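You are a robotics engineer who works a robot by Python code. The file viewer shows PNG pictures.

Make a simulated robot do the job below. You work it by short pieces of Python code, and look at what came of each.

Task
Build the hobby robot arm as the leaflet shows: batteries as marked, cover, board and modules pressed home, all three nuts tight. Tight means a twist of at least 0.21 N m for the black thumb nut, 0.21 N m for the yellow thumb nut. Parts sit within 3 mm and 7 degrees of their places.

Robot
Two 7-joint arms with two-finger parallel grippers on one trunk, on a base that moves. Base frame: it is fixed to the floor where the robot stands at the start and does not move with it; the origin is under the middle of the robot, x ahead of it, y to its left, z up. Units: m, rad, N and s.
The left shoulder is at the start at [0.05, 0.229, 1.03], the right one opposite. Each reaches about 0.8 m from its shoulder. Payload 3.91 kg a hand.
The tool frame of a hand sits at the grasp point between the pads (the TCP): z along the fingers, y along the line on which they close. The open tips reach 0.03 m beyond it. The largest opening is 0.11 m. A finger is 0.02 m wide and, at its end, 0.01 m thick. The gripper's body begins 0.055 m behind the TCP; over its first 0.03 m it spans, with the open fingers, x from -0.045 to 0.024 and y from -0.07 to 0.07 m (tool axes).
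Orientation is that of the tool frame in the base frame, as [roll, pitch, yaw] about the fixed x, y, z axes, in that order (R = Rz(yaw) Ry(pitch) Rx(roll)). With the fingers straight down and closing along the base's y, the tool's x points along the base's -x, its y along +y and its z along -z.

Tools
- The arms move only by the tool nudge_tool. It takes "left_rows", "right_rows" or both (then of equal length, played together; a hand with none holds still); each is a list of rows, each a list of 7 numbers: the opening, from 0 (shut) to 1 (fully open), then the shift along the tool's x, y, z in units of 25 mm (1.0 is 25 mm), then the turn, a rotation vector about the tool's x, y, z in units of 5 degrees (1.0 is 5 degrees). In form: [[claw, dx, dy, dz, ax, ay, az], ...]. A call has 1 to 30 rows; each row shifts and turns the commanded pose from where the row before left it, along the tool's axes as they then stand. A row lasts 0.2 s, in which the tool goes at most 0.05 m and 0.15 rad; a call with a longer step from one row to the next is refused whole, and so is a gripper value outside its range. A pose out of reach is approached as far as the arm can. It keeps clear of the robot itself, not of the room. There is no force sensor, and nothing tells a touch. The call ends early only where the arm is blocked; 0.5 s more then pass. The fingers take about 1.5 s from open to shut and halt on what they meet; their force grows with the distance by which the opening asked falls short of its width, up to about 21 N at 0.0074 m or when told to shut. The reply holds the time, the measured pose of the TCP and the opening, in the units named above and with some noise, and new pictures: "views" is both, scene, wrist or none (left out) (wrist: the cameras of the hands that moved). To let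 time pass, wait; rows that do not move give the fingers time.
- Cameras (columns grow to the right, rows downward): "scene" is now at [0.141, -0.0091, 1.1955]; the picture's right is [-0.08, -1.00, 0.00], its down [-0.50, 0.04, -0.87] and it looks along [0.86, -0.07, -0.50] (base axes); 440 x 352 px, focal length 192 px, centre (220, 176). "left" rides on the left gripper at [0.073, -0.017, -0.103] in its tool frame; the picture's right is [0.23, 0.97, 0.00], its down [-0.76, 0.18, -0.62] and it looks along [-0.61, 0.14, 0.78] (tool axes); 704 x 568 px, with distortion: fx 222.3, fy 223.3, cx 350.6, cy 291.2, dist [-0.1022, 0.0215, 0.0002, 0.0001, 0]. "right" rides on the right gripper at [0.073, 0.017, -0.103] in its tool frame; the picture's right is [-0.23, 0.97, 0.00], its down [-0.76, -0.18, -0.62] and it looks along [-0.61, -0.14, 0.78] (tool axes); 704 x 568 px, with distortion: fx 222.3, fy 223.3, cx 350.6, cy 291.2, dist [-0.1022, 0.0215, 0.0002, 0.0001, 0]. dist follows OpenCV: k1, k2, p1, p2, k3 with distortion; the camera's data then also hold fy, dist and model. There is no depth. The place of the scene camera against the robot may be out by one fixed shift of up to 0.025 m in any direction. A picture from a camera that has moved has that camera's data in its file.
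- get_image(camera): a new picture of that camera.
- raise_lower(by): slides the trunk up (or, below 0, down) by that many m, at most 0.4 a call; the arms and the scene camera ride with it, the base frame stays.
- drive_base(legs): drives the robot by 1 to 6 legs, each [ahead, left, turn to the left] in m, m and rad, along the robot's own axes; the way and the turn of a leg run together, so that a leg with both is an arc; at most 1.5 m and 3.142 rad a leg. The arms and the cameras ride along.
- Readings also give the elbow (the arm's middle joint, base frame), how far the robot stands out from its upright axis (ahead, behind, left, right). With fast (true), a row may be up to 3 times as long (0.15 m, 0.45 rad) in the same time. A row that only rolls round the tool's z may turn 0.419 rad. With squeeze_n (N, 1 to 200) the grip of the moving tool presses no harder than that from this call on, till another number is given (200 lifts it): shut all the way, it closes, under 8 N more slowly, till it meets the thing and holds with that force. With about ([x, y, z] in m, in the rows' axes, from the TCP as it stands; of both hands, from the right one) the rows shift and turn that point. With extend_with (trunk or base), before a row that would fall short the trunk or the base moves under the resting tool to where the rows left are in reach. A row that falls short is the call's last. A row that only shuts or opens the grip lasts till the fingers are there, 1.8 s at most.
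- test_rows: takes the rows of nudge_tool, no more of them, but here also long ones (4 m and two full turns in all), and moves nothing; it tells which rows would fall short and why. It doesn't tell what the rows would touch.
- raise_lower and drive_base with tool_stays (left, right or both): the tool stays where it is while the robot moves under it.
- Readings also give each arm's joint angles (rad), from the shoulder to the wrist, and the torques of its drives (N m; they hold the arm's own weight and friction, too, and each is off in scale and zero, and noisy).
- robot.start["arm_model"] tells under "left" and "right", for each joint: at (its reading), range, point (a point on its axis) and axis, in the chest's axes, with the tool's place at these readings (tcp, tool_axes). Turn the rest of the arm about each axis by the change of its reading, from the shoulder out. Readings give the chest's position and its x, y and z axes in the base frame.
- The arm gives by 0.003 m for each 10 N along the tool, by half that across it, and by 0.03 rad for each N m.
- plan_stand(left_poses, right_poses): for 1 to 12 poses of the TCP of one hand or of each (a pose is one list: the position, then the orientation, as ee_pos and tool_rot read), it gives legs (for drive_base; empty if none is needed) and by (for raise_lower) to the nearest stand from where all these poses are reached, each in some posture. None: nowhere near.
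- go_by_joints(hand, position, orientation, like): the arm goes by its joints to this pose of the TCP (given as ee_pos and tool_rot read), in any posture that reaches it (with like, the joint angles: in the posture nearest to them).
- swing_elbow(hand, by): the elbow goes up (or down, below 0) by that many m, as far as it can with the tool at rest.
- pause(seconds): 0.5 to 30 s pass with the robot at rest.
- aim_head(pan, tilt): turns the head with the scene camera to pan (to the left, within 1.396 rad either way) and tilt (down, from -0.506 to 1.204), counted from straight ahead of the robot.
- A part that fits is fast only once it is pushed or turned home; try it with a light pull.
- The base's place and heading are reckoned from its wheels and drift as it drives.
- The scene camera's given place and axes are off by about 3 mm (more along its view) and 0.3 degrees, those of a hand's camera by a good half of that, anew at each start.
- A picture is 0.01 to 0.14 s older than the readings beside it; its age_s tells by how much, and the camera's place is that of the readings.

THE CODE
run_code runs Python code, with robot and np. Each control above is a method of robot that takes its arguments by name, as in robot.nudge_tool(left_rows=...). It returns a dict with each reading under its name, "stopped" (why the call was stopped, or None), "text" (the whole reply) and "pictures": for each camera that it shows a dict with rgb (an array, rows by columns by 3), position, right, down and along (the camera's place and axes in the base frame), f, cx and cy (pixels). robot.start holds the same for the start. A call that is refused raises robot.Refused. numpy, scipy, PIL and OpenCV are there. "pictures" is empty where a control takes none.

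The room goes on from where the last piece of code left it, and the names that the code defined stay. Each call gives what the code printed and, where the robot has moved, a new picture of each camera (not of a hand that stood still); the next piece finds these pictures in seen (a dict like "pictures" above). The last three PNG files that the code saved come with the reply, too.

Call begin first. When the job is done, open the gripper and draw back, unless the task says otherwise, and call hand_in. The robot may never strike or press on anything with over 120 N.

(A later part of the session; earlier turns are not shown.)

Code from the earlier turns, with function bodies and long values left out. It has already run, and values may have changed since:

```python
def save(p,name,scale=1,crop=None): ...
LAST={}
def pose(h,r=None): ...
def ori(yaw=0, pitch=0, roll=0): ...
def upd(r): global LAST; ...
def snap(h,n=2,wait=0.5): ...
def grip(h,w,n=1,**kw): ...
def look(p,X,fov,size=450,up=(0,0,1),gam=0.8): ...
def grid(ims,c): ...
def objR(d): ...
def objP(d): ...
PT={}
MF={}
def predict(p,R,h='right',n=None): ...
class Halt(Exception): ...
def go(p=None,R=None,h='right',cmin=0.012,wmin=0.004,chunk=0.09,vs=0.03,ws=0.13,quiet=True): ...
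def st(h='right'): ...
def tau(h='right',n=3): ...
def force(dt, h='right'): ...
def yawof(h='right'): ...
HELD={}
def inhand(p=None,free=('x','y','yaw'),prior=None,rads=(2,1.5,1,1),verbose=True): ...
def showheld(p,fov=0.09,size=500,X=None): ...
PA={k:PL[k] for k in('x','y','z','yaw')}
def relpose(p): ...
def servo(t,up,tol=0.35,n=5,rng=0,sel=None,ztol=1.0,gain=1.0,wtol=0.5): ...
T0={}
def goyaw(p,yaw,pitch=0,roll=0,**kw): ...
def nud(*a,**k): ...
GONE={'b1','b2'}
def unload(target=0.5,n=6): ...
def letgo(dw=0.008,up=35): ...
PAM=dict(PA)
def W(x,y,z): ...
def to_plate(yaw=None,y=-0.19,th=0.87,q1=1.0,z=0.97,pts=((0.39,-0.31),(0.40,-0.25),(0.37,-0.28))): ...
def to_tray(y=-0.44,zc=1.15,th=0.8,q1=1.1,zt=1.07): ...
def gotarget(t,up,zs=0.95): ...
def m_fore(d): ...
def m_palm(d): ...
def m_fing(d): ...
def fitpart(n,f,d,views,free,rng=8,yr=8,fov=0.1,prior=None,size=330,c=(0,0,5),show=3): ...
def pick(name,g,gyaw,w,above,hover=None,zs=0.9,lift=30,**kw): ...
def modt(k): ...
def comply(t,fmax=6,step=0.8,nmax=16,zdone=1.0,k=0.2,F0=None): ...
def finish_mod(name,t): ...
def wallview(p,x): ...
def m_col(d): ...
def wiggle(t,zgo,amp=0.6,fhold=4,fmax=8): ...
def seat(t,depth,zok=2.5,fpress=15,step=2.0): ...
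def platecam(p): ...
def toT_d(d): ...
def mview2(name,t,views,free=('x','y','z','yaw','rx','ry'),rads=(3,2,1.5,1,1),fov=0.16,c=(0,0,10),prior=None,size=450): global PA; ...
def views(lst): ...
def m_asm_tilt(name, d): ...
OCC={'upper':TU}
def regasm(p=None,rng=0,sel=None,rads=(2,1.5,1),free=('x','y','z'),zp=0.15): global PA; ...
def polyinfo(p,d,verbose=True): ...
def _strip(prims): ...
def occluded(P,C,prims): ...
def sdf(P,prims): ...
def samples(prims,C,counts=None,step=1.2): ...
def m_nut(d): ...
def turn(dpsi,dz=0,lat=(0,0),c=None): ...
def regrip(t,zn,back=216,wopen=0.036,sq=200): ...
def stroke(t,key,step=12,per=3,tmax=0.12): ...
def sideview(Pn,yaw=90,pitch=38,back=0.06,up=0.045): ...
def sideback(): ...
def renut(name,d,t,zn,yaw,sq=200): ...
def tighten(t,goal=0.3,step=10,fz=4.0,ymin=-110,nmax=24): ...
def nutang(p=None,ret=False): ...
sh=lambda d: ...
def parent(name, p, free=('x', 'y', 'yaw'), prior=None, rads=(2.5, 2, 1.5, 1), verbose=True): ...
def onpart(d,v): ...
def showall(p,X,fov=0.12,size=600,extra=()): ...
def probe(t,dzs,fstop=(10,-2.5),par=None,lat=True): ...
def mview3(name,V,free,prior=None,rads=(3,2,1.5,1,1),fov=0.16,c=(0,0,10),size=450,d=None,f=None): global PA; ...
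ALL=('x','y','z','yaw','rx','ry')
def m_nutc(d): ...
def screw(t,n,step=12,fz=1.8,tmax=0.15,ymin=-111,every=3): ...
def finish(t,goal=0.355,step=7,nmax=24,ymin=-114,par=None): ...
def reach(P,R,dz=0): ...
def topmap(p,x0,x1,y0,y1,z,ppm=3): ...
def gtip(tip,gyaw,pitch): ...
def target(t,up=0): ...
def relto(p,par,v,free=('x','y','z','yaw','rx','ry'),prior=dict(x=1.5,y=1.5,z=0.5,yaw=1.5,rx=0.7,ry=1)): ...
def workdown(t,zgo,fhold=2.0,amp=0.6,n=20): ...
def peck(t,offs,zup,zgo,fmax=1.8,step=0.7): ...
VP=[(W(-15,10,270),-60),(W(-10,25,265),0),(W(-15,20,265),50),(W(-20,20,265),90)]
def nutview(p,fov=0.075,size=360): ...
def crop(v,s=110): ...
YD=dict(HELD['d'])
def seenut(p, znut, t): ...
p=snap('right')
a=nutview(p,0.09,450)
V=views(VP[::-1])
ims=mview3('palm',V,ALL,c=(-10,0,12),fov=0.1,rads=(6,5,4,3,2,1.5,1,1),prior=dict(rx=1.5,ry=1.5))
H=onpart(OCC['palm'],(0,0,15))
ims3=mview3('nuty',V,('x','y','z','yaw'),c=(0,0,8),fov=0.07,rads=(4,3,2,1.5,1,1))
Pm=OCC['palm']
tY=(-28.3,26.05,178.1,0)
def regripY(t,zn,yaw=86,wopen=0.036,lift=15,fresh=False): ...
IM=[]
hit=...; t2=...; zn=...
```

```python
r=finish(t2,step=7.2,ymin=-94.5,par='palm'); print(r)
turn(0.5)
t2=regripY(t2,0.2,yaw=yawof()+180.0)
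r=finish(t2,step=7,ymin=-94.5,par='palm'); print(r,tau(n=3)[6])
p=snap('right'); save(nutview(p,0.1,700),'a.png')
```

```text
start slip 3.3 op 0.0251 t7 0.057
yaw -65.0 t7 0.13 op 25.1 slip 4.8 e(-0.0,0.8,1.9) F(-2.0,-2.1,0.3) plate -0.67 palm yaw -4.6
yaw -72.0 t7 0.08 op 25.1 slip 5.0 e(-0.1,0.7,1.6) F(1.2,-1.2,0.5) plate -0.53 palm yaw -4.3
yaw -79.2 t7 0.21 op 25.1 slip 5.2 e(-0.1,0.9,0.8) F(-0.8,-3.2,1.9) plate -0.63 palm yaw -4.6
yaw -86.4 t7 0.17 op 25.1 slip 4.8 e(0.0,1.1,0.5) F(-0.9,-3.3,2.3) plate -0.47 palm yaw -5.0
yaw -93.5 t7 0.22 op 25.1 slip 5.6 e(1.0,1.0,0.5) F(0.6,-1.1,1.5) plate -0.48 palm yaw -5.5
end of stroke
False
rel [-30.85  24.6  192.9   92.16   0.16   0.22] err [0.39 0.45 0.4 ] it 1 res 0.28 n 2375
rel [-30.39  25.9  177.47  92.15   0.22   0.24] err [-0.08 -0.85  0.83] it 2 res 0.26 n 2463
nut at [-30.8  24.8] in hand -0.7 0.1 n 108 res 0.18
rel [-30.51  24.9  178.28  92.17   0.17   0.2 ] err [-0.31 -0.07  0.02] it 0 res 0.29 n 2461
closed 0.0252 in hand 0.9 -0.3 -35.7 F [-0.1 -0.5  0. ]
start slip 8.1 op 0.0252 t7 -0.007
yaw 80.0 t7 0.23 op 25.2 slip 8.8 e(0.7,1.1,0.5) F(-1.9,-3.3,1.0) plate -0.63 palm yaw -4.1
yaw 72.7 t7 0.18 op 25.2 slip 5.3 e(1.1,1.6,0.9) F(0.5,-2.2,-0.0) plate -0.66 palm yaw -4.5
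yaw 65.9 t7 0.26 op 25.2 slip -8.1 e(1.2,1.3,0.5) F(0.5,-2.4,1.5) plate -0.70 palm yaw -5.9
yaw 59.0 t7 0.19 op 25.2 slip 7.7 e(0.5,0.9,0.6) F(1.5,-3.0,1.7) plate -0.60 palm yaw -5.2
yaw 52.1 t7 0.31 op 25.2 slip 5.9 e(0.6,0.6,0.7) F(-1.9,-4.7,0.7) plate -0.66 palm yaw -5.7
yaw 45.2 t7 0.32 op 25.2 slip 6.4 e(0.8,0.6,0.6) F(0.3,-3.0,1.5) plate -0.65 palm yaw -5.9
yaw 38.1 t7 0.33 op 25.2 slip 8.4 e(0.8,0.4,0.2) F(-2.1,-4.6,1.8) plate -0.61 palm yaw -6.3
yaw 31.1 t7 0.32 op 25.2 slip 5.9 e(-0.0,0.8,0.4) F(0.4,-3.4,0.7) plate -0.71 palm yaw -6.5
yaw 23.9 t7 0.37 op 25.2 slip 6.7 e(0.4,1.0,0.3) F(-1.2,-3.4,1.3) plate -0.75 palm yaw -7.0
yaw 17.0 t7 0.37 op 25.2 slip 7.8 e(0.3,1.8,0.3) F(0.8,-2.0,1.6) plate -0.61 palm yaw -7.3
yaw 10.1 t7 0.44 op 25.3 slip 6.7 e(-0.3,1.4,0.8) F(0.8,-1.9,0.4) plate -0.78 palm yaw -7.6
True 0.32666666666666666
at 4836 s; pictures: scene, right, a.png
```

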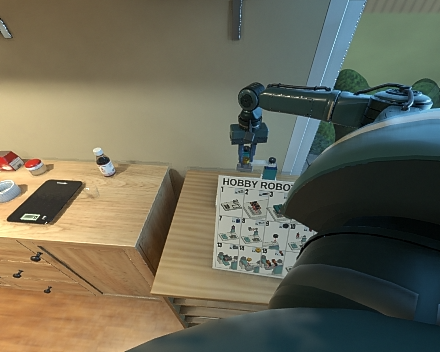

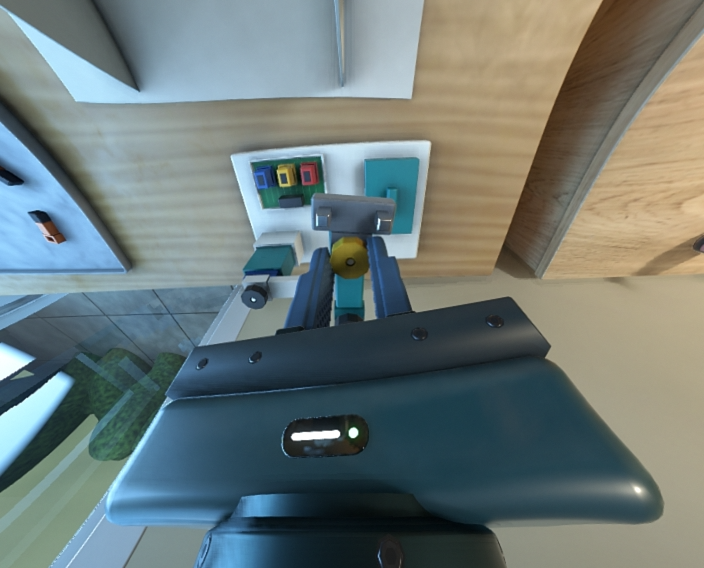

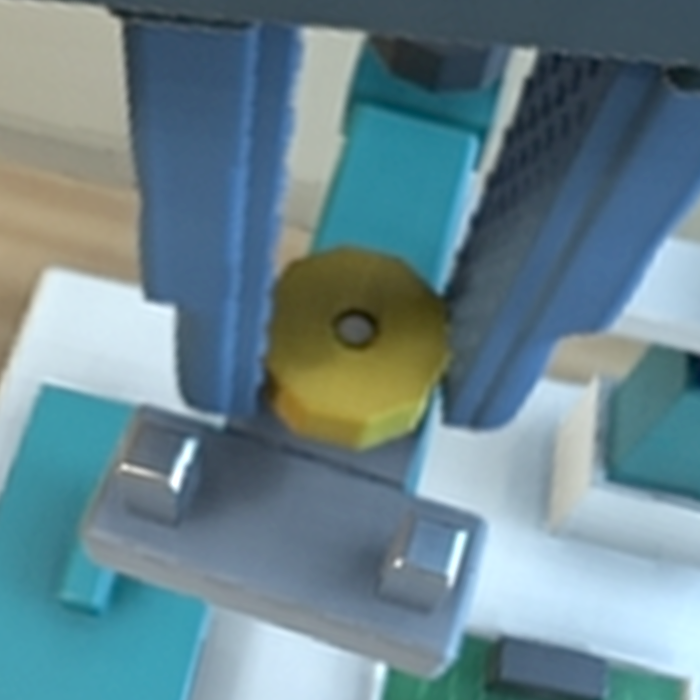

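```python
turn(1.0); print(tau(n=3)[6])
print(np.round(unload(0.0),1)); grip('right',0.033); upd(robot.pause(seconds=0.5)); HELD.clear(); nud((0,0,50),vs=0.005)
OCC['nuty']=dict(sh(PT['nuty']),x=-30.5,y=25.5,z=178.3,yaw=17,rx=-1.5,ry=0)
VP=[(W(-15,10,270),-60),(W(-10,25,265),0),(W(-15,20,265),50),(W(-20,20,265),90),(W(30,-20,270),60),(W(30,-10,270),-40)]
def survey_tower(V):
    OCC['palm']['yaw']=OCC['palm']['yaw']
    i1=mview3('palm',V[:4],ALL,c=(-10,0,12),fov=0.1,rads=(5,4,3,2,1.5,1,1),prior=dict(rx=1.5,ry=1.5))
    i2=mview3('fore',V,ALL,c=(-40,0,10),fov=0.17,rads=(5,4,3,2,1.5,1,1),prior=dict(rx=1,ry=1))
    H=onpart(OCC['palm'],(0,0,13.5)); OCC['nuty'].update(x=H[0],y=H[1],z=H[2])
    i3=mview3('nuty',V[:4],('x','y','z','yaw'),c=(0,0,8),fov=0.07,rads=(3,2,1.5,1,1))
    H=onpart(OCC['fore'],(0,0,12.8)); OCC['nutB'].update(x=H[0],y=H[1],z=H[2])
    i5=mview3('nutB',V,('x','y','z','yaw'),c=(0,0,8),fov=0.07,rads=(3,2,1.5,1,1))
    U=OCC['upper']; U['yaw']=-np.degrees((OCC['fore']['x']-U['x']+0.3)/105)
    i4=mview3('upper',V,ALL,c=(0,60,15),fov=0.18,rads=(2,1.5,1,1),prior=dict(ry=0.7))
    Sx=onpart(OCC['upper'],(0,105,8.2)); OCC['sred'].update(x=Sx[0],y=Sx[1],z=Sx[2])
    return i1,i2,i3,i4
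V=views(VP); OCC['palm'].update(yaw=-6,x=-30.5,y=25); OCC['fore'].update(x=44.5,yaw=-3)
i1,i2,i3,i4=survey_tower(V)
Pm=OCC['palm']; print('nut in palm frame',objR(Pm).T@(objP(OCC['nuty'])-objP(Pm))*1e3)
save(grid(i1+i4[2:],4),'a.png')
```

```text
0.049999999999999996
[ 1.2 -0.  -0.2]
palm on plate: x=-30.29(0.11) y=26.28(0.14) z=164.65(0.32) yaw=-6.09(0.12) rx=-0.32(0.32) ry=-1.19(0.26) n 1332 res 0.35
fore on plate: x=42.78(0.12) y=21.53(0.12) z=159.42(0.28) yaw=-4.22(0.09) rx=-4.43(0.41) ry=-0.85(0.30) n 1225 res 0.32
nuty on plate: x=-30.58(0.11) y=26.25(0.11) z=178.21(0.33) yaw=17.63(1.51) n 425 res 0.24
nutB on plate: x=44.73(0.16) y=22.66(0.11) z=171.88(0.29) yaw=2.84(1.57) n 540 res 0.24
upper on plate: x=43.71(0.12) y=-84.00(0.09) z=112.80(0.27) yaw=-1.17(0.08) rx=-1.36(0.18) ry=0.35(0.28) n 2155 res 0.23
nut in palm frame [-0.0059 -0.1303 13.5604]
at 4858 s; pictures: scene, right, a.png
```

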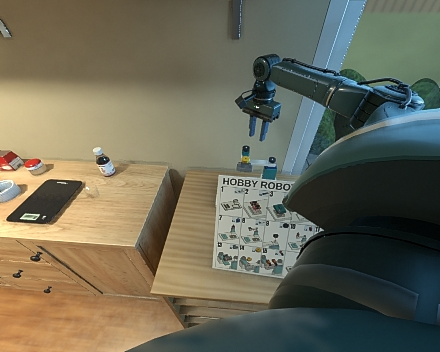

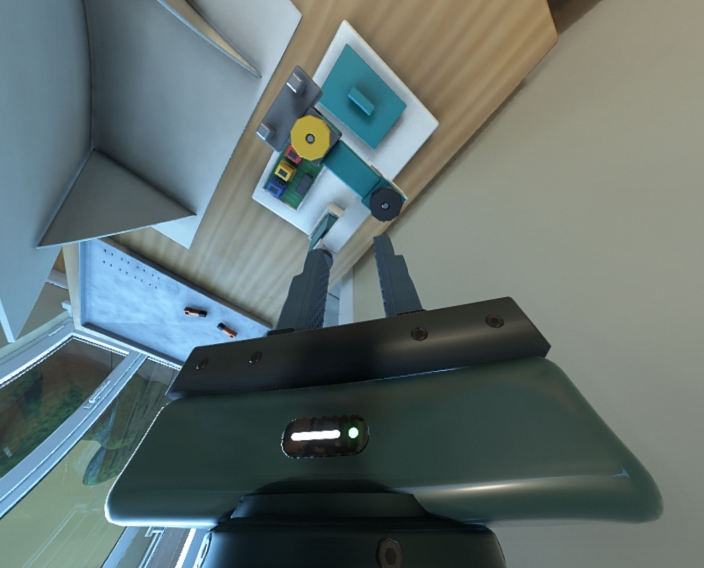

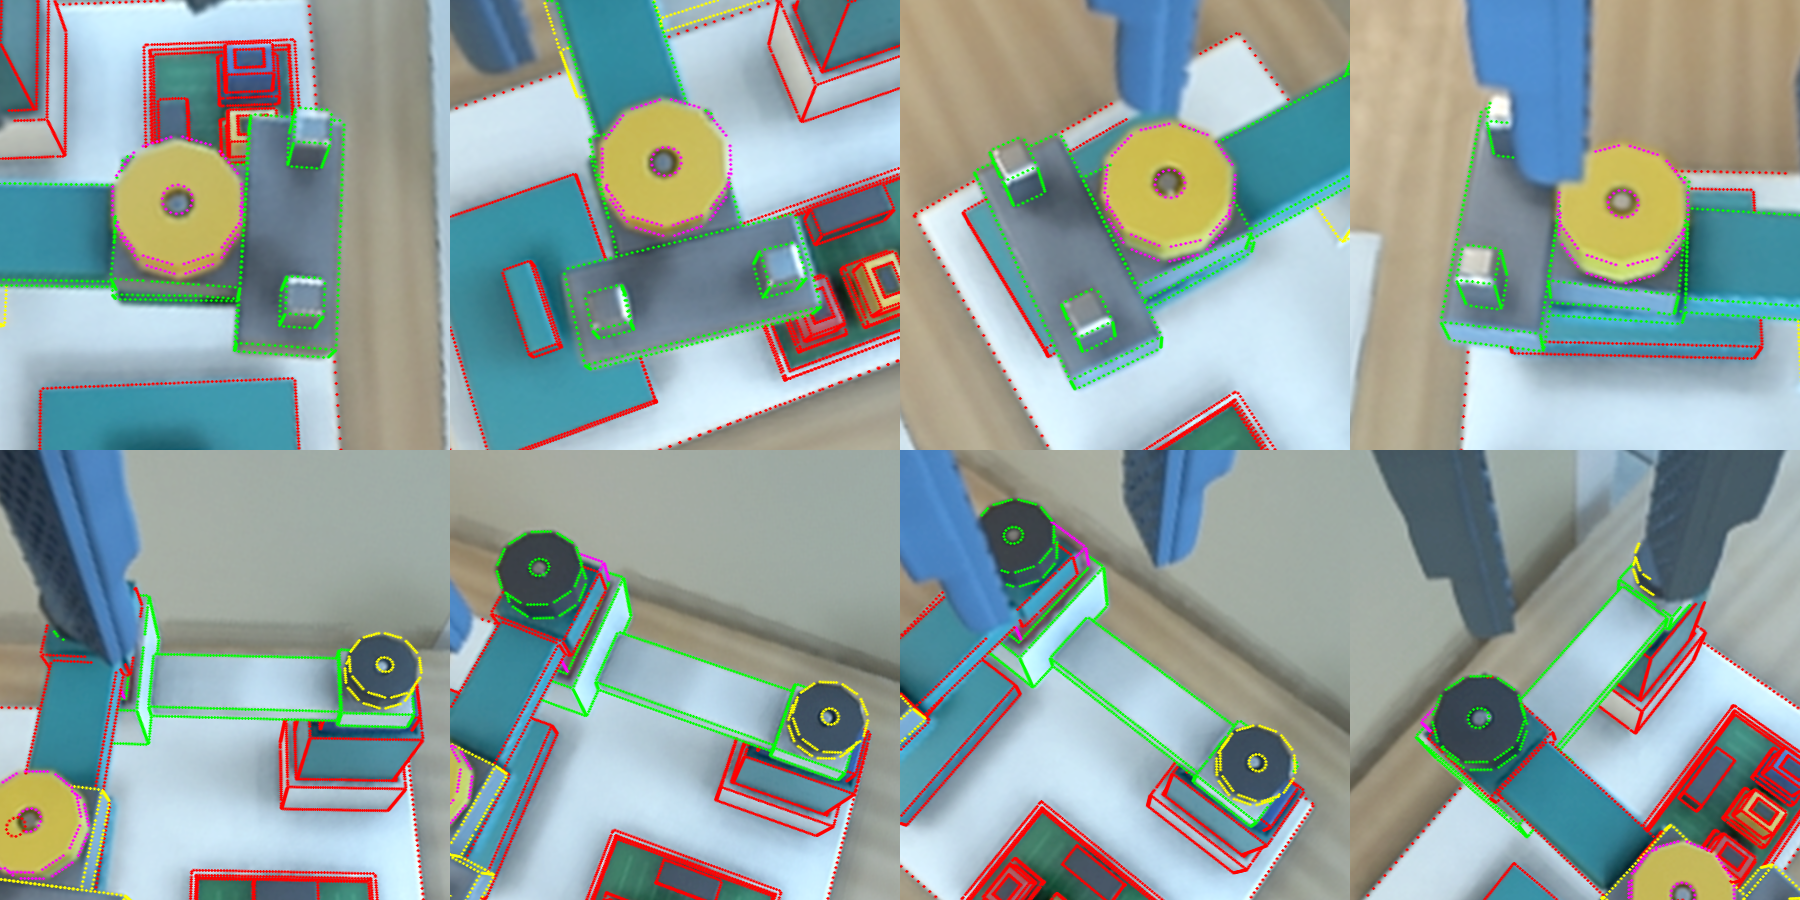

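```python
OCC['fore'].update(x=44.7,y=22.2,z=159.0,yaw=-2.9,rx=-1.5,ry=-1.2)
Pm=OCC['palm']; HELD['n']='palm'; PMD=OCC.pop('palm')
HELD['d']=dict(sh(PT['palm']),x=25.5,y=0,z=-33.0,yaw=0,rx=0,ry=0)
tT=(PMD['x'],PMD['y'],PMD['z'],PMD['yaw'],-0.5,-1.0)
grip('right',0.066)
P,R=target(tT,45); go([P[0]+0.03,P[1],1.07],R); go(P,R); st()
sv=dict(HELD); OCC['palm']=PMD
def servo_free(t,up,**k):
    # servo an empty hand as if it held the part; the real part is the occluder
    return servo(t,up,**k)
p=servo(tT,33,gain=0.7,n=3,tol=0.6)
p=servo(tT,16,gain=0.8,n=3,tol=0.6)
h=dict(HELD); HELD.clear(); d=parent('palm',p); HELD.update(h)
save(look(p,W(-45,26,180),0.12,700,up=-p['tR'][:,0]),'a.png')
```

```text
p [ 350.7 -250.1 1045.2] yaw -6.9 q [ 0.85  1.44 -0.91  1.71  1.46 -1.53  1.23] clr [0.083 0.157] open 0.0665
rel [-30.57  26.59 198.38  -5.8   -1.2   -0.25] err [ 0.28 -0.31 -0.72] it 2 res 0.28 n 1958
rel [-29.79  26.64 182.02  -5.81  -1.15  -0.33] err [-0.5  -0.36 -1.37] it 2 res 0.26 n 1985
x=-29.65(0.10) y=26.10(0.11) yaw=-6.65(0.26) n 310 res 0.35
at 4867 s; pictures: scene, right, a.png
```

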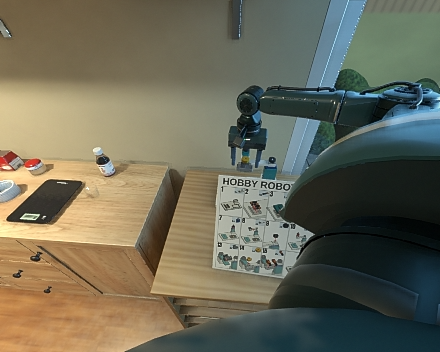

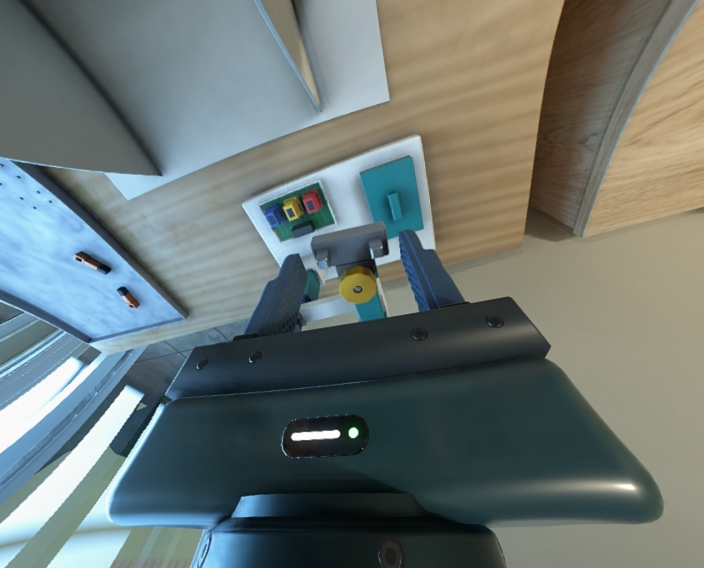

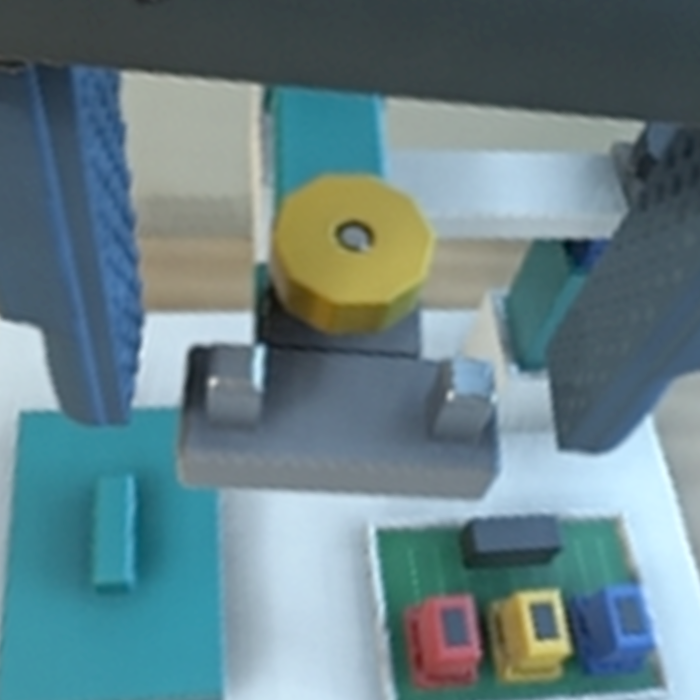

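```python
tT=(-30.0,26.2,PMD['z'],-6.3,-0.5,-1.0)
nud((0,0,-13),vs=0.005); p=servo(tT,0,gain=0.7,n=4,tol=0.5)
nud((0,0,0.8)); nud((0,0,-0.8)); T0['t']=tau(n=4)
grip('right',0.0,squeeze_n=200); upd(robot.pause(seconds=1.0)); OCC.pop('palm')
p=regasm(); inhand(p,free=('x','y','yaw')); print(LAST['right_opening'],np.round(relpose(p),2),np.round(force(tau(n=3)-T0['t'])[0],1))
for i in range(9):
    rp=relpose(p); dy=float(np.clip(21.0-rp[1],-0.8,0.8)); dx=float(np.clip(-30.0-rp[0],-0.4,0.4)); dw=float(np.clip(0.0-rp[3],-0.9,0.9))
    turn(dw,0,(dx,dy),c=(HELD['d']['x'],HELD['d']['y'],0)); p=regasm(free=('x','y','z','yaw')); tq=tau(n=3); F,M=force(tq-T0['t'])
    d=inhand(p,free=('x','y','yaw'),verbose=False)
    print(np.round(relpose(p),1),'F',np.round(F,1),'t7',round(tq[6]-T0['t'][6],2),'in hand yaw',round(HELD['d']['yaw'],1),'plate',round(PA['yaw'],2))
    if np.abs(F).max()>5 or abs(tq[6]-T0['t'][6])>0.3: break
save(look(p,W(-45,26,170),0.12,700,up=-p['tR'][:,0]),'a.png')
```

```text
rel [-29.27  26.32 164.71  -6.31  -1.19  -0.32] err [-0.73 -0.12 -0.06] it 3 res 0.25 n 1998
x=25.56(0.09) y=-0.36(0.09) yaw=-0.32(0.22) n 296 res 0.34
0.0526 [-29.71  26.5  165.22  -6.5   -1.16  -0.29] [-0.6 -1.   0.1]
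[-29.7  25.8 165.   -5.8  -0.9  -0.3] F [-0.4 -0.6 -0.5] t7 0.05 in hand yaw -0.3 plate -0.51
[-29.9  24.4 164.7  -4.9  -1.   -0.2] F [-0.2 -1.4 -0.2] t7 0.06 in hand yaw -0.3 plate -0.59
[-30.2  23.6 165.6  -4.1  -0.9  -0.2] F [ 0.  -0.9 -0.1] t7 -0.01 in hand yaw -0.4 plate -0.49
[-30.7  23.1 165.9  -3.6  -1.   -0.2] F [ 0.2 -1.4 -0.7] t7 0.03 in hand yaw -0.4 plate -0.56
[-30.8  21.8 165.4  -2.3  -0.9  -0.3] F [ 0.4 -1.2 -0.6] t7 -0.04 in hand yaw -0.2 plate -0.58
[-30.2  21.5 166.1  -1.6  -0.7  -0.3] F [ 0.7 -2.6 -0.4] t7 -0.12 in hand yaw -0.4 plate -0.55
[-30.5  20.3 165.2  -0.8  -0.8  -0.2] F [ 1.4 -1.  -1.6] t7 -0.13 in hand yaw -0.4 plate -0.58
[-29.4  20.9 164.9  -0.4  -0.6  -0.5] F [ 3.   0.6 -0.3] t7 -0.22 in hand yaw -0.4 plate -0.5
[-29.8  20.8 165.4   0.1  -0.7  -0.6] F [ 0.2 -0.2 -0.2] t7 -0.16 in hand yaw -0.4 plate -0.51
at 4895 s; pictures: scene, right, a.png
```

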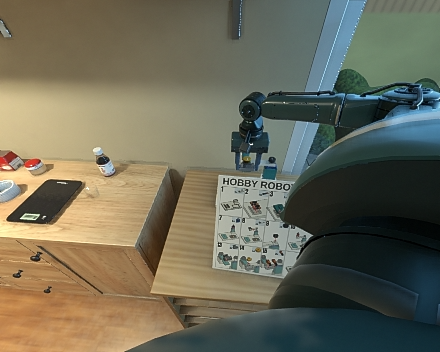

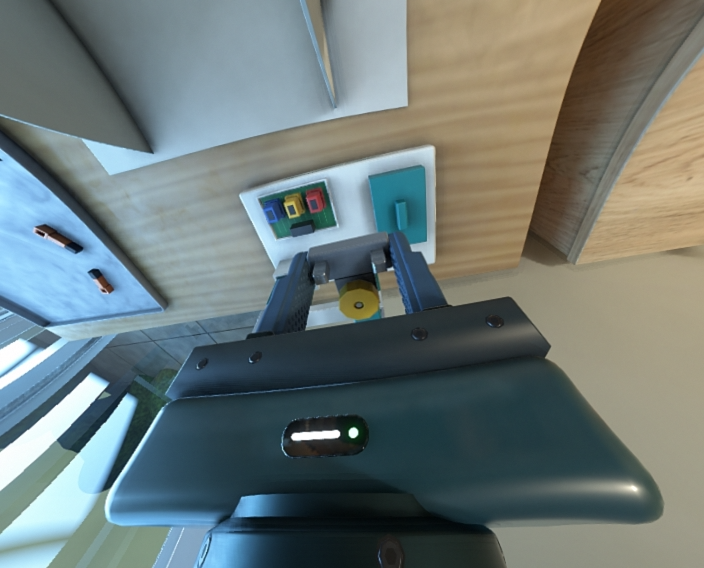

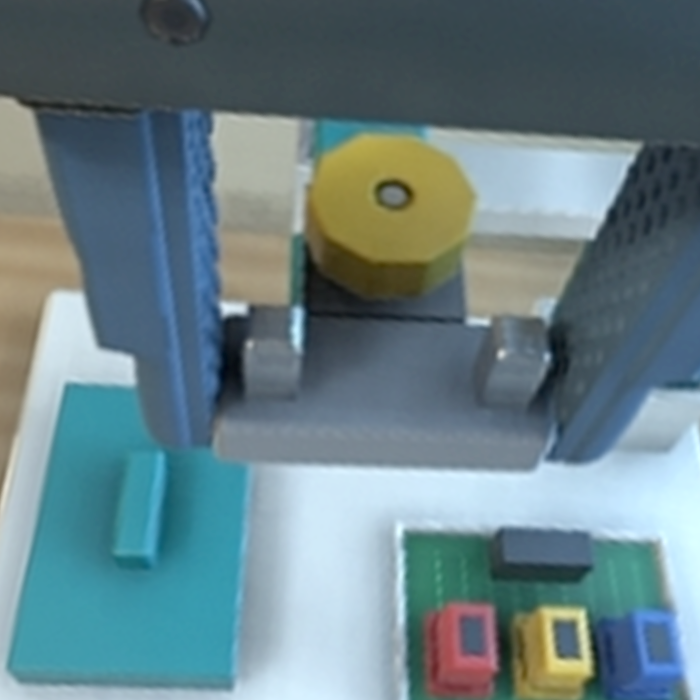

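```python
letgo(dw=0.012,up=50)
OCC['palm']=dict(PMD,x=-29.9,y=21.5,yaw=-1.0); OCC['fore'].update(x=45,y=22,yaw=0); OCC['nuty'].update(x=-30,y=21.5,yaw=OCC['nuty']['yaw']+4)
def survey_tower(V):
    i1=mview3('palm',V[:4],ALL,c=(-10,0,12),fov=0.1,rads=(5,4,3,2,1.5,1,1),prior=dict(rx=1.5,ry=1.5))
    H=onpart(OCC['palm'],(0,0,13.5)); OCC['nuty'].update(x=H[0],y=H[1],z=H[2])
    i3=mview3('nuty',V[:4],('x','y','z','yaw'),c=(0,0,8),fov=0.07,rads=(3,2,1.5,1,1))
    i5=mview3('nutB',V,('x','y','z','yaw'),c=(0,0,8),fov=0.07,rads=(4,3,2,1.5,1,1))
    a,b=OCC['nutB'],OCC['nuty']; OCC['fore'].update(x=a['x'],y=a['y']-0.4,z=a['z']-12.8,yaw=-np.degrees((b['y']-a['y'])/75),ry=np.degrees((b['z']-a['z']-8)/75)); print('forearm',{k:round(float(OCC['fore'][k]),2) for k in ALL})
    U=OCC['upper']; U['yaw']=-np.degrees((a['x']-U['x']+1.0)/105)
    i4=mview3('upper',V,ALL,c=(0,60,15),fov=0.18,rads=(3,2,1.5,1,1),prior=dict(ry=0.7))
    Sx=onpart(OCC['upper'],(0,105,8.2)); OCC['sred'].update(x=Sx[0],y=Sx[1],z=Sx[2],yaw=90+OCC['upper']['yaw'])
    return i1,i3,i4
p0,R0=pose('right'); go([p0[0]+0.03,p0[1],1.07],R0)
V=views(VP); i1,i3,i4=survey_tower(V)
save(grid(i1+i4[2:],4),'a.png')
```

```text
F at release [ 0.1 -0.8  0.2]
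palm on plate: x=-30.77(0.10) y=21.26(0.12) z=163.83(0.31) yaw=0.45(0.12) rx=-0.65(0.29) ry=-1.82(0.25) n 1449 res 0.32
nuty on plate: x=-30.86(0.11) y=21.26(0.11) z=178.31(0.32) yaw=21.02(1.48) n 455 res 0.29
nutB on plate: x=44.48(0.16) y=22.61(0.11) z=171.47(0.30) yaw=4.55(1.54) n 585 res 0.25
forearm {'x': 44.48, 'y': 22.21, 'z': 158.67, 'yaw': 1.03, 'rx': -1.5, 'ry': -0.88}
upper on plate: x=44.39(0.12) y=-83.98(0.09) z=112.21(0.25) yaw=-0.46(0.08) rx=-1.34(0.17) ry=0.54(0.27) n 2277 res 0.21
at 4915 s; pictures: scene, right, a.png
```

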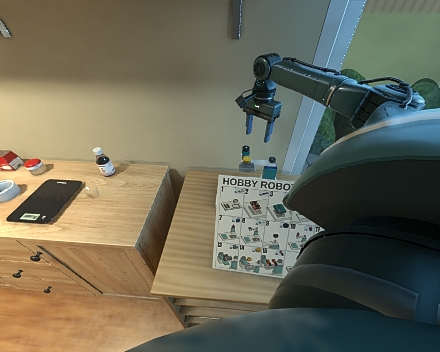

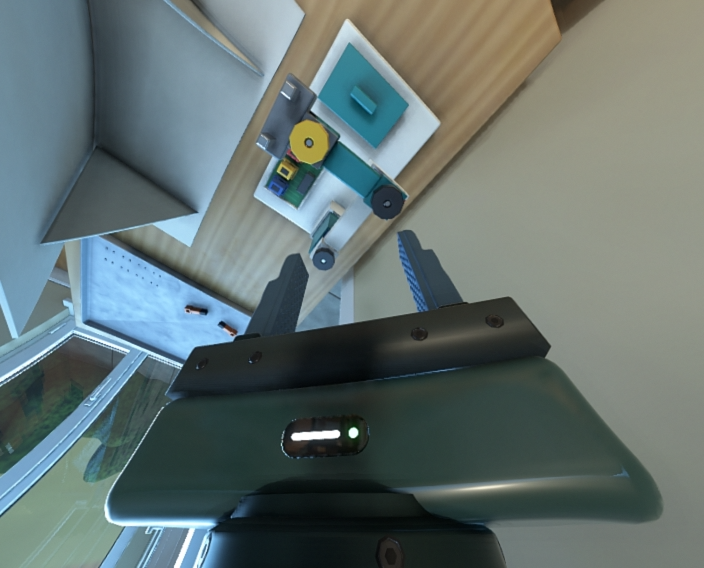

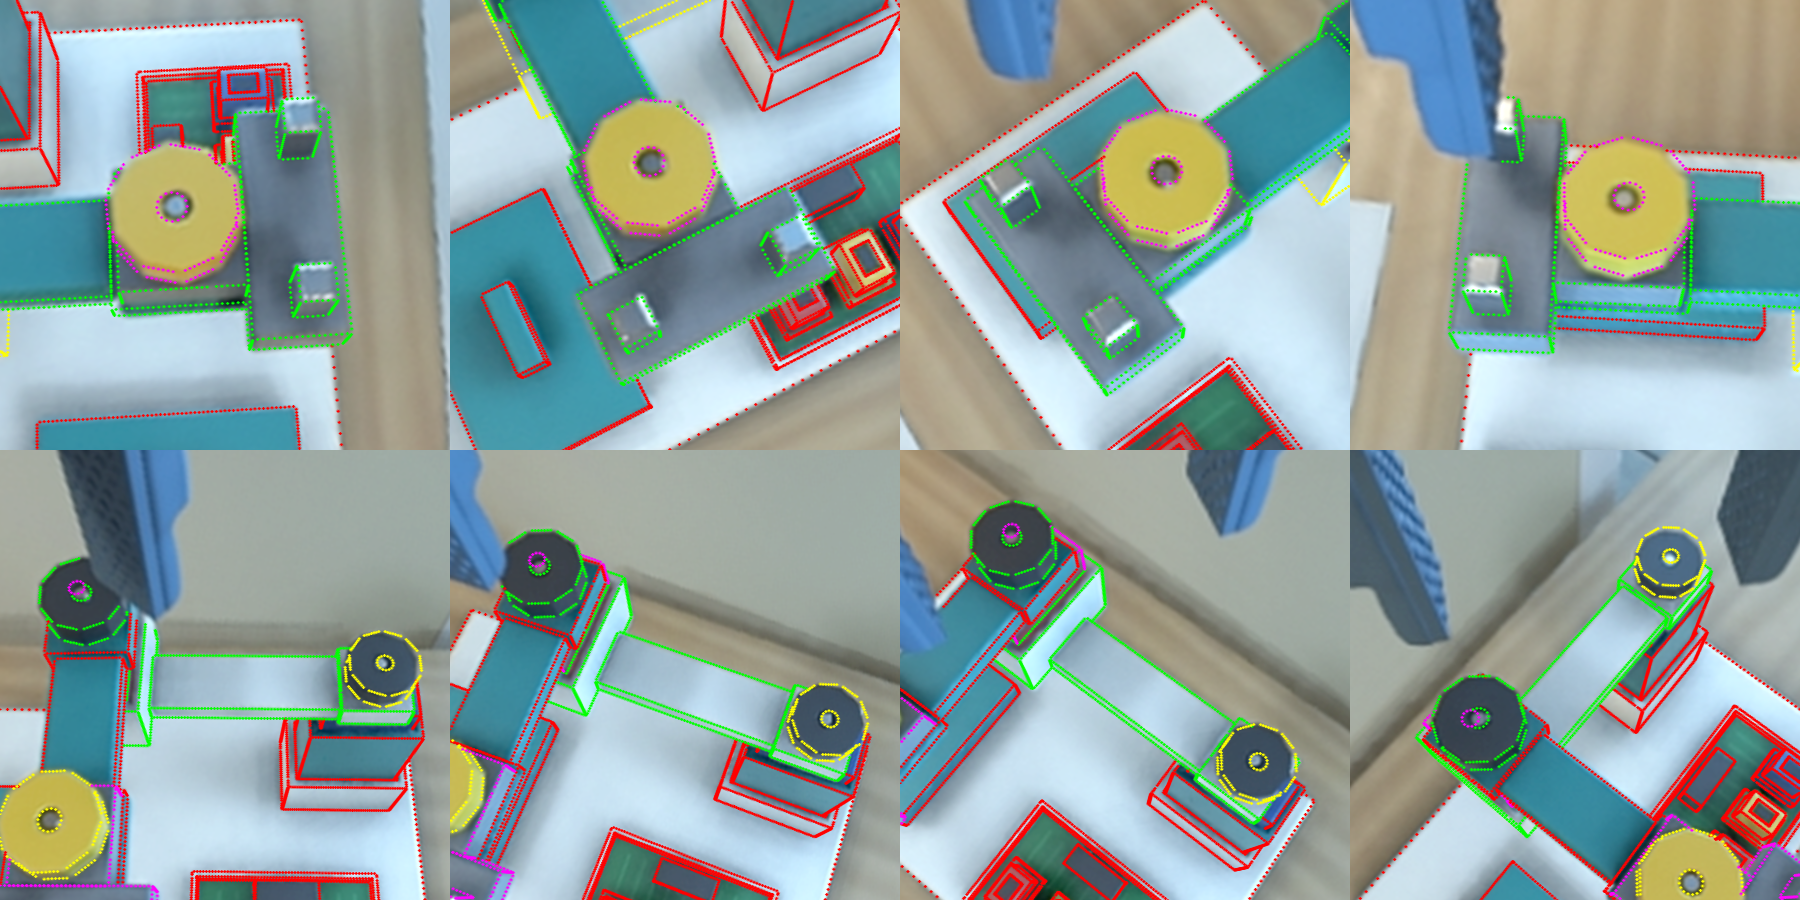

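```python
p0,R0=pose('right'); go([p0[0],p0[1],1.10],R0); goyaw([0.42,-0.32,1.11],20)
to_tray(th=0.75,zt=1.11)
grip('right',0.05)
V=views([((0.36,-0.79,0.90),0),((0.33,-0.78,0.89),45),((0.37,-0.80,0.89),-40),((0.36,-0.80,0.89),85)])
PT['fA'].pop('_off',None); PT['fB'].pop('_off',None); GONE.discard('fA')
ims=fitpart('fB',MF['fB'],PT['fB'],V,['yaw','w','i','h','bw','bh','pw','ph'],rng=12,yr=6,fov=0.08,c=(-20,0,5),size=400,show=4)
ims+=fitpart('fA',MF['fA'],PT['fA'],V,['yaw','w','i','h','bw','bh','pw','ph'],rng=14,yr=6,fov=0.08,c=(-20,0,5),size=400,show=4)
save(grid(ims,4),'a.png')
```

```text
base [-0.2743 -0.4395  0.7498] chest z 1.2805
fB: x=287.73(0.41) y=-771.95(0.42) yaw=-157.01(0.16) w=15.18(0.13) i=8.30(0.15) h=12.33(0.49) bw=9.90(0.15) bh=12.44(0.51) pw=10.49(0.19) ph=13.56(0.68) n 910 res 0.23
fA: x=411.52(0.61) y=-786.89(0.59) yaw=-19.41(0.29) w=15.08(0.22) i=8.76(0.35) h=12.20(0.50) bw=9.77(0.26) bh=12.54(0.49) pw=11.42(0.29) ph=11.96(0.59) n 525 res 0.21
at 4938 s; pictures: scene, right, left, a.png
```

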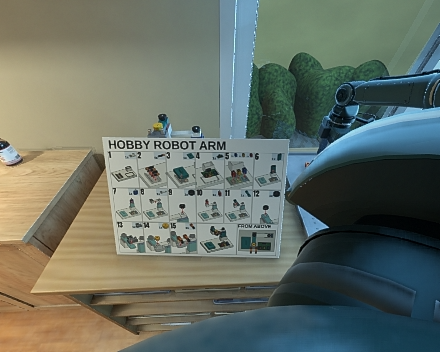

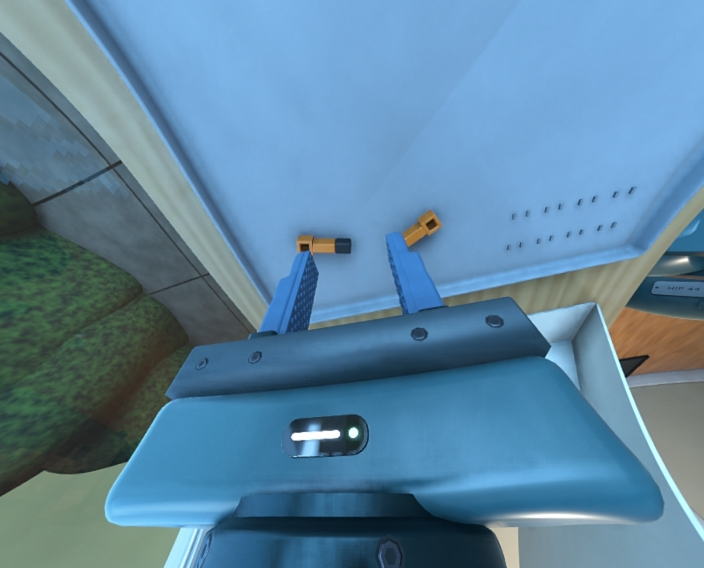

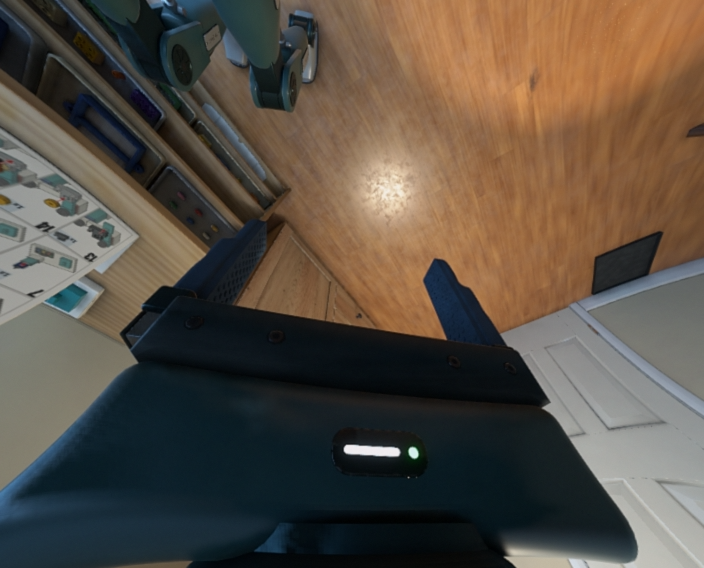

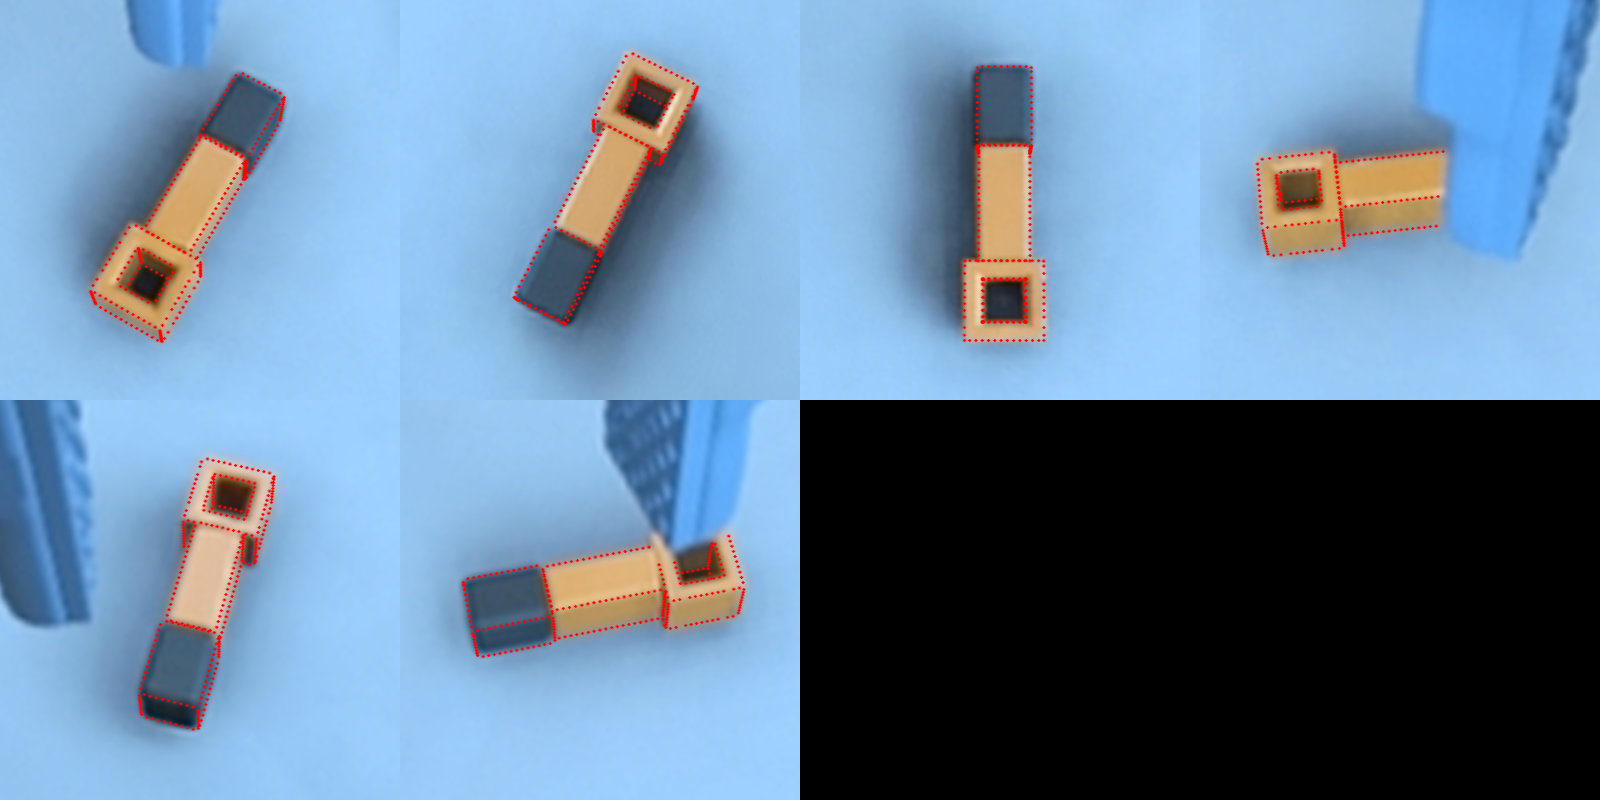

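```python
for k in('fA','fB'): PT[k].pop('_off',None); PT[k].update(w=15.15,i=8.4,h=12.3,bw=9.9,bh=12.4,pw=10.8,ph=12.8)
p=pick('fB',(-3.5,0,32.6),180,0.028,above=14,hover=32,zs=0.87,lift=30)
print(sh(HELD['d']),LAST['right_opening']); a=showheld(p,fov=0.08,size=600)
r=to_plate(yaw=70,y=-0.24,z=1.08,pts=((0.40,-0.31),(0.42,-0.24),(0.39,-0.28)))
p=inhand(free=('x','y','yaw')); print(sh(HELD['d']))
Pm=OCC['palm']; Pg=onpart(Pm,(-26.74,18.09,13.7)); print(Pg,onpart(Pm,(-26.74,18.09,29.6)))
for yw in (120,150,180):
    cl,mg,em,q=predict(W(Pg[0],Pg[1],215),ori(yw),'right'); print(yw,np.round(cl,3),round(mg,2),round(em,4),np.round(q,2))
save(a,'a.png')
```

```text
clear {'fB': 6.4, 'floor': 2.6}
p [ 291.5 -769.5  848.6] yaw 23.1 q [ 1.02  1.97 -1.64  1.67  1.76 -0.98 -0.02] clr [0.15  0.199] open 0.028
fB at [ 287.6 -772.2  783.3 -156.4] left err [ 0.1 -1.4 -0.9] [-0.  -0.1  0.5] res 0.26 n 275 it 0
fB at [ 287.9 -771.6  783.3 -156.6] left err [-0.6 -0.8 -0.8] [-0.  -0.2 -0.1] res 0.2 n 266 it 3
down [(4, -0.7), (7, 0.9), (10, 0.5), (13, -0.1)] F [-0.1 -0.1  0.1]
fB at [ 287.8 -772.6  783.3 -156.2] left err [-0.5  0.  -0.1] [-0.1 -0.2  0.3] res 0.26 n 268 it 1
opening 0.0148 in hand {'x': -3.49, 'y': -0.34, 'z': -33.38, 'yaw': 179.86, 'rx': -0.04, 'ry': -0.3}
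x=-3.31(0.13) y=-0.24(0.12) yaw=179.79(0.33) n 140 res 0.25
{'x': -3.31, 'y': -0.24, 'z': -33.38, 'yaw': 179.79, 'w': 15.15, 'i': 8.4, 'h': 12.3, 'p0': 29.87, 'p1': 45.18, 'bw': 9.9, 'bh': 12.4, 'pw': 10.8, 'ph': 12.8, 'ry': -0.3, 'rx': -0.04} 0.0148
base [-0.2757 -0.2414  0.8705] chest z 1.2824
stance [ 406.42 -279.83  804.07   -0.73    0.28] sd [0.37 0.36 0.54 0.03 0.01]
x=-3.22(0.13) y=-0.23(0.12) yaw=179.68(0.32) n 140 res 0.21
{'x': -3.22, 'y': -0.23, 'z': -33.38, 'yaw': 179.68, 'w': 15.15, 'i': 8.4, 'h': 12.3, 'p0': 29.87, 'p1': 45.18, 'bw': 9.9, 'bh': 12.4, 'pw': 10.8, 'ph': 12.8, 'ry': -0.3, 'rx': -0.04}
[-58.0669  39.2902 176.4721] [-58.5734  39.467  192.363 ]
120 [0.04  0.097] 0.44 0.0 [ 0.94  1.41 -1.09  1.68  1.46 -1.44 -0.97]
150 [0.049 0.096] 0.43 0.0 [ 0.95  1.41 -1.09  1.68  1.46 -1.44 -1.49]
180 [0.067 0.095] 0.43 0.0 [ 0.95  1.41 -1.1   1.68  1.46 -1.44 -2.01]
at 4972 s; pictures: scene, right, left, a.png
```

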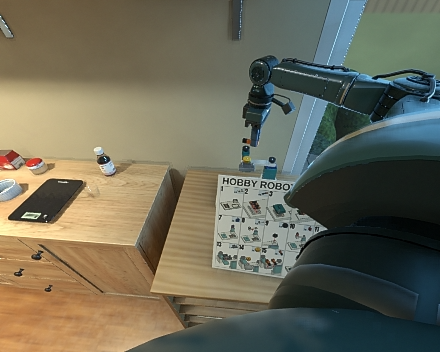

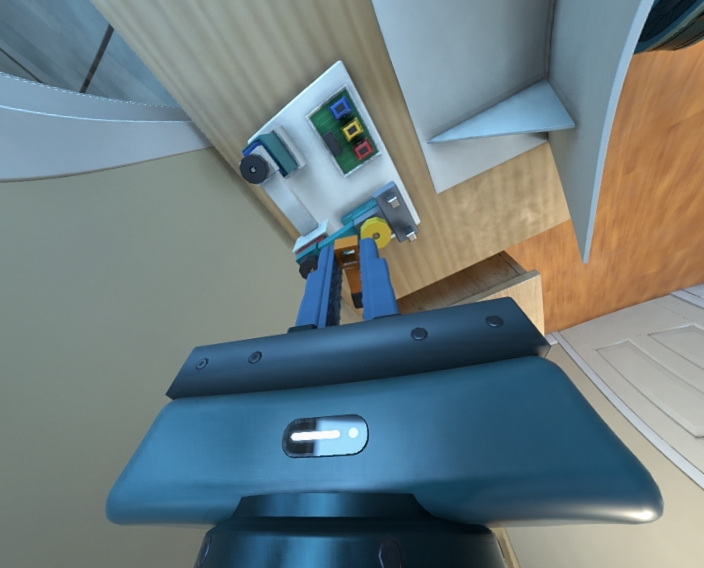

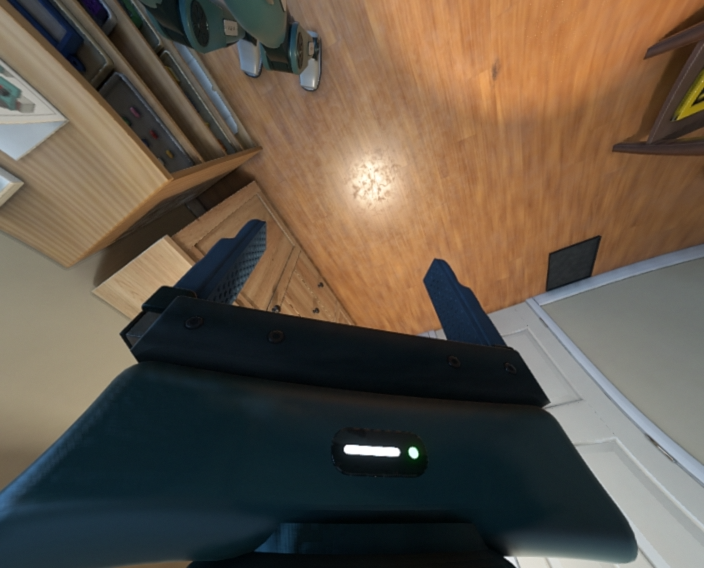

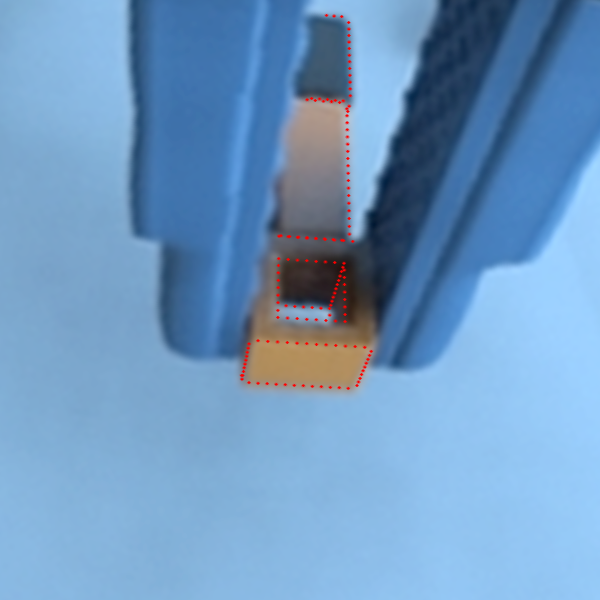

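```python
HELD['d'].update(rx=0,ry=0)
tG=(Pg[0]-0.4,Pg[1]+0.1,Pg[2],Pm['yaw'],-0.6,-1.5)
P,R=target(tG,45); go([0.385,P[1],1.08],ori(125)); go([0.37,P[1],1.075],R); go(P,R); st()
p=servo(tG,28,gain=0.7,n=4)
d=parent('palm',p,free=('x','y','z','yaw'),prior=dict(z=0.4)); print(onpart(d,(-26.74,18.09,13.7)),onpart(d,(-26.74,18.09,29.6)))
save(grid([showall(p,Pg+[0,0,20],0.09,700),look(p,W(*(Pg+[0,0,20])),0.09,700,up=-p['tR'][:,0])],2),'a.png')
```

```text
p [ 342.6 -237.8 1057.8] yaw -179.8 q [ 0.96  1.43 -1.    1.74  1.46 -1.55 -1.98] clr [0.086 0.105] open 0.0148
rel [-57.88  40.17 204.8    0.36  -1.26  -0.37] err [-0.6  -0.78 -0.32] it 3 res 0.29 n 2419
x=-30.84(0.14) y=21.42(0.10) z=163.93(0.32) yaw=1.02(0.23) n 292 res 0.3
[-58.3163  39.1804 176.5677] [-58.8246  39.3522 192.4587]
at 4981 s; pictures: scene, right, a.png
```

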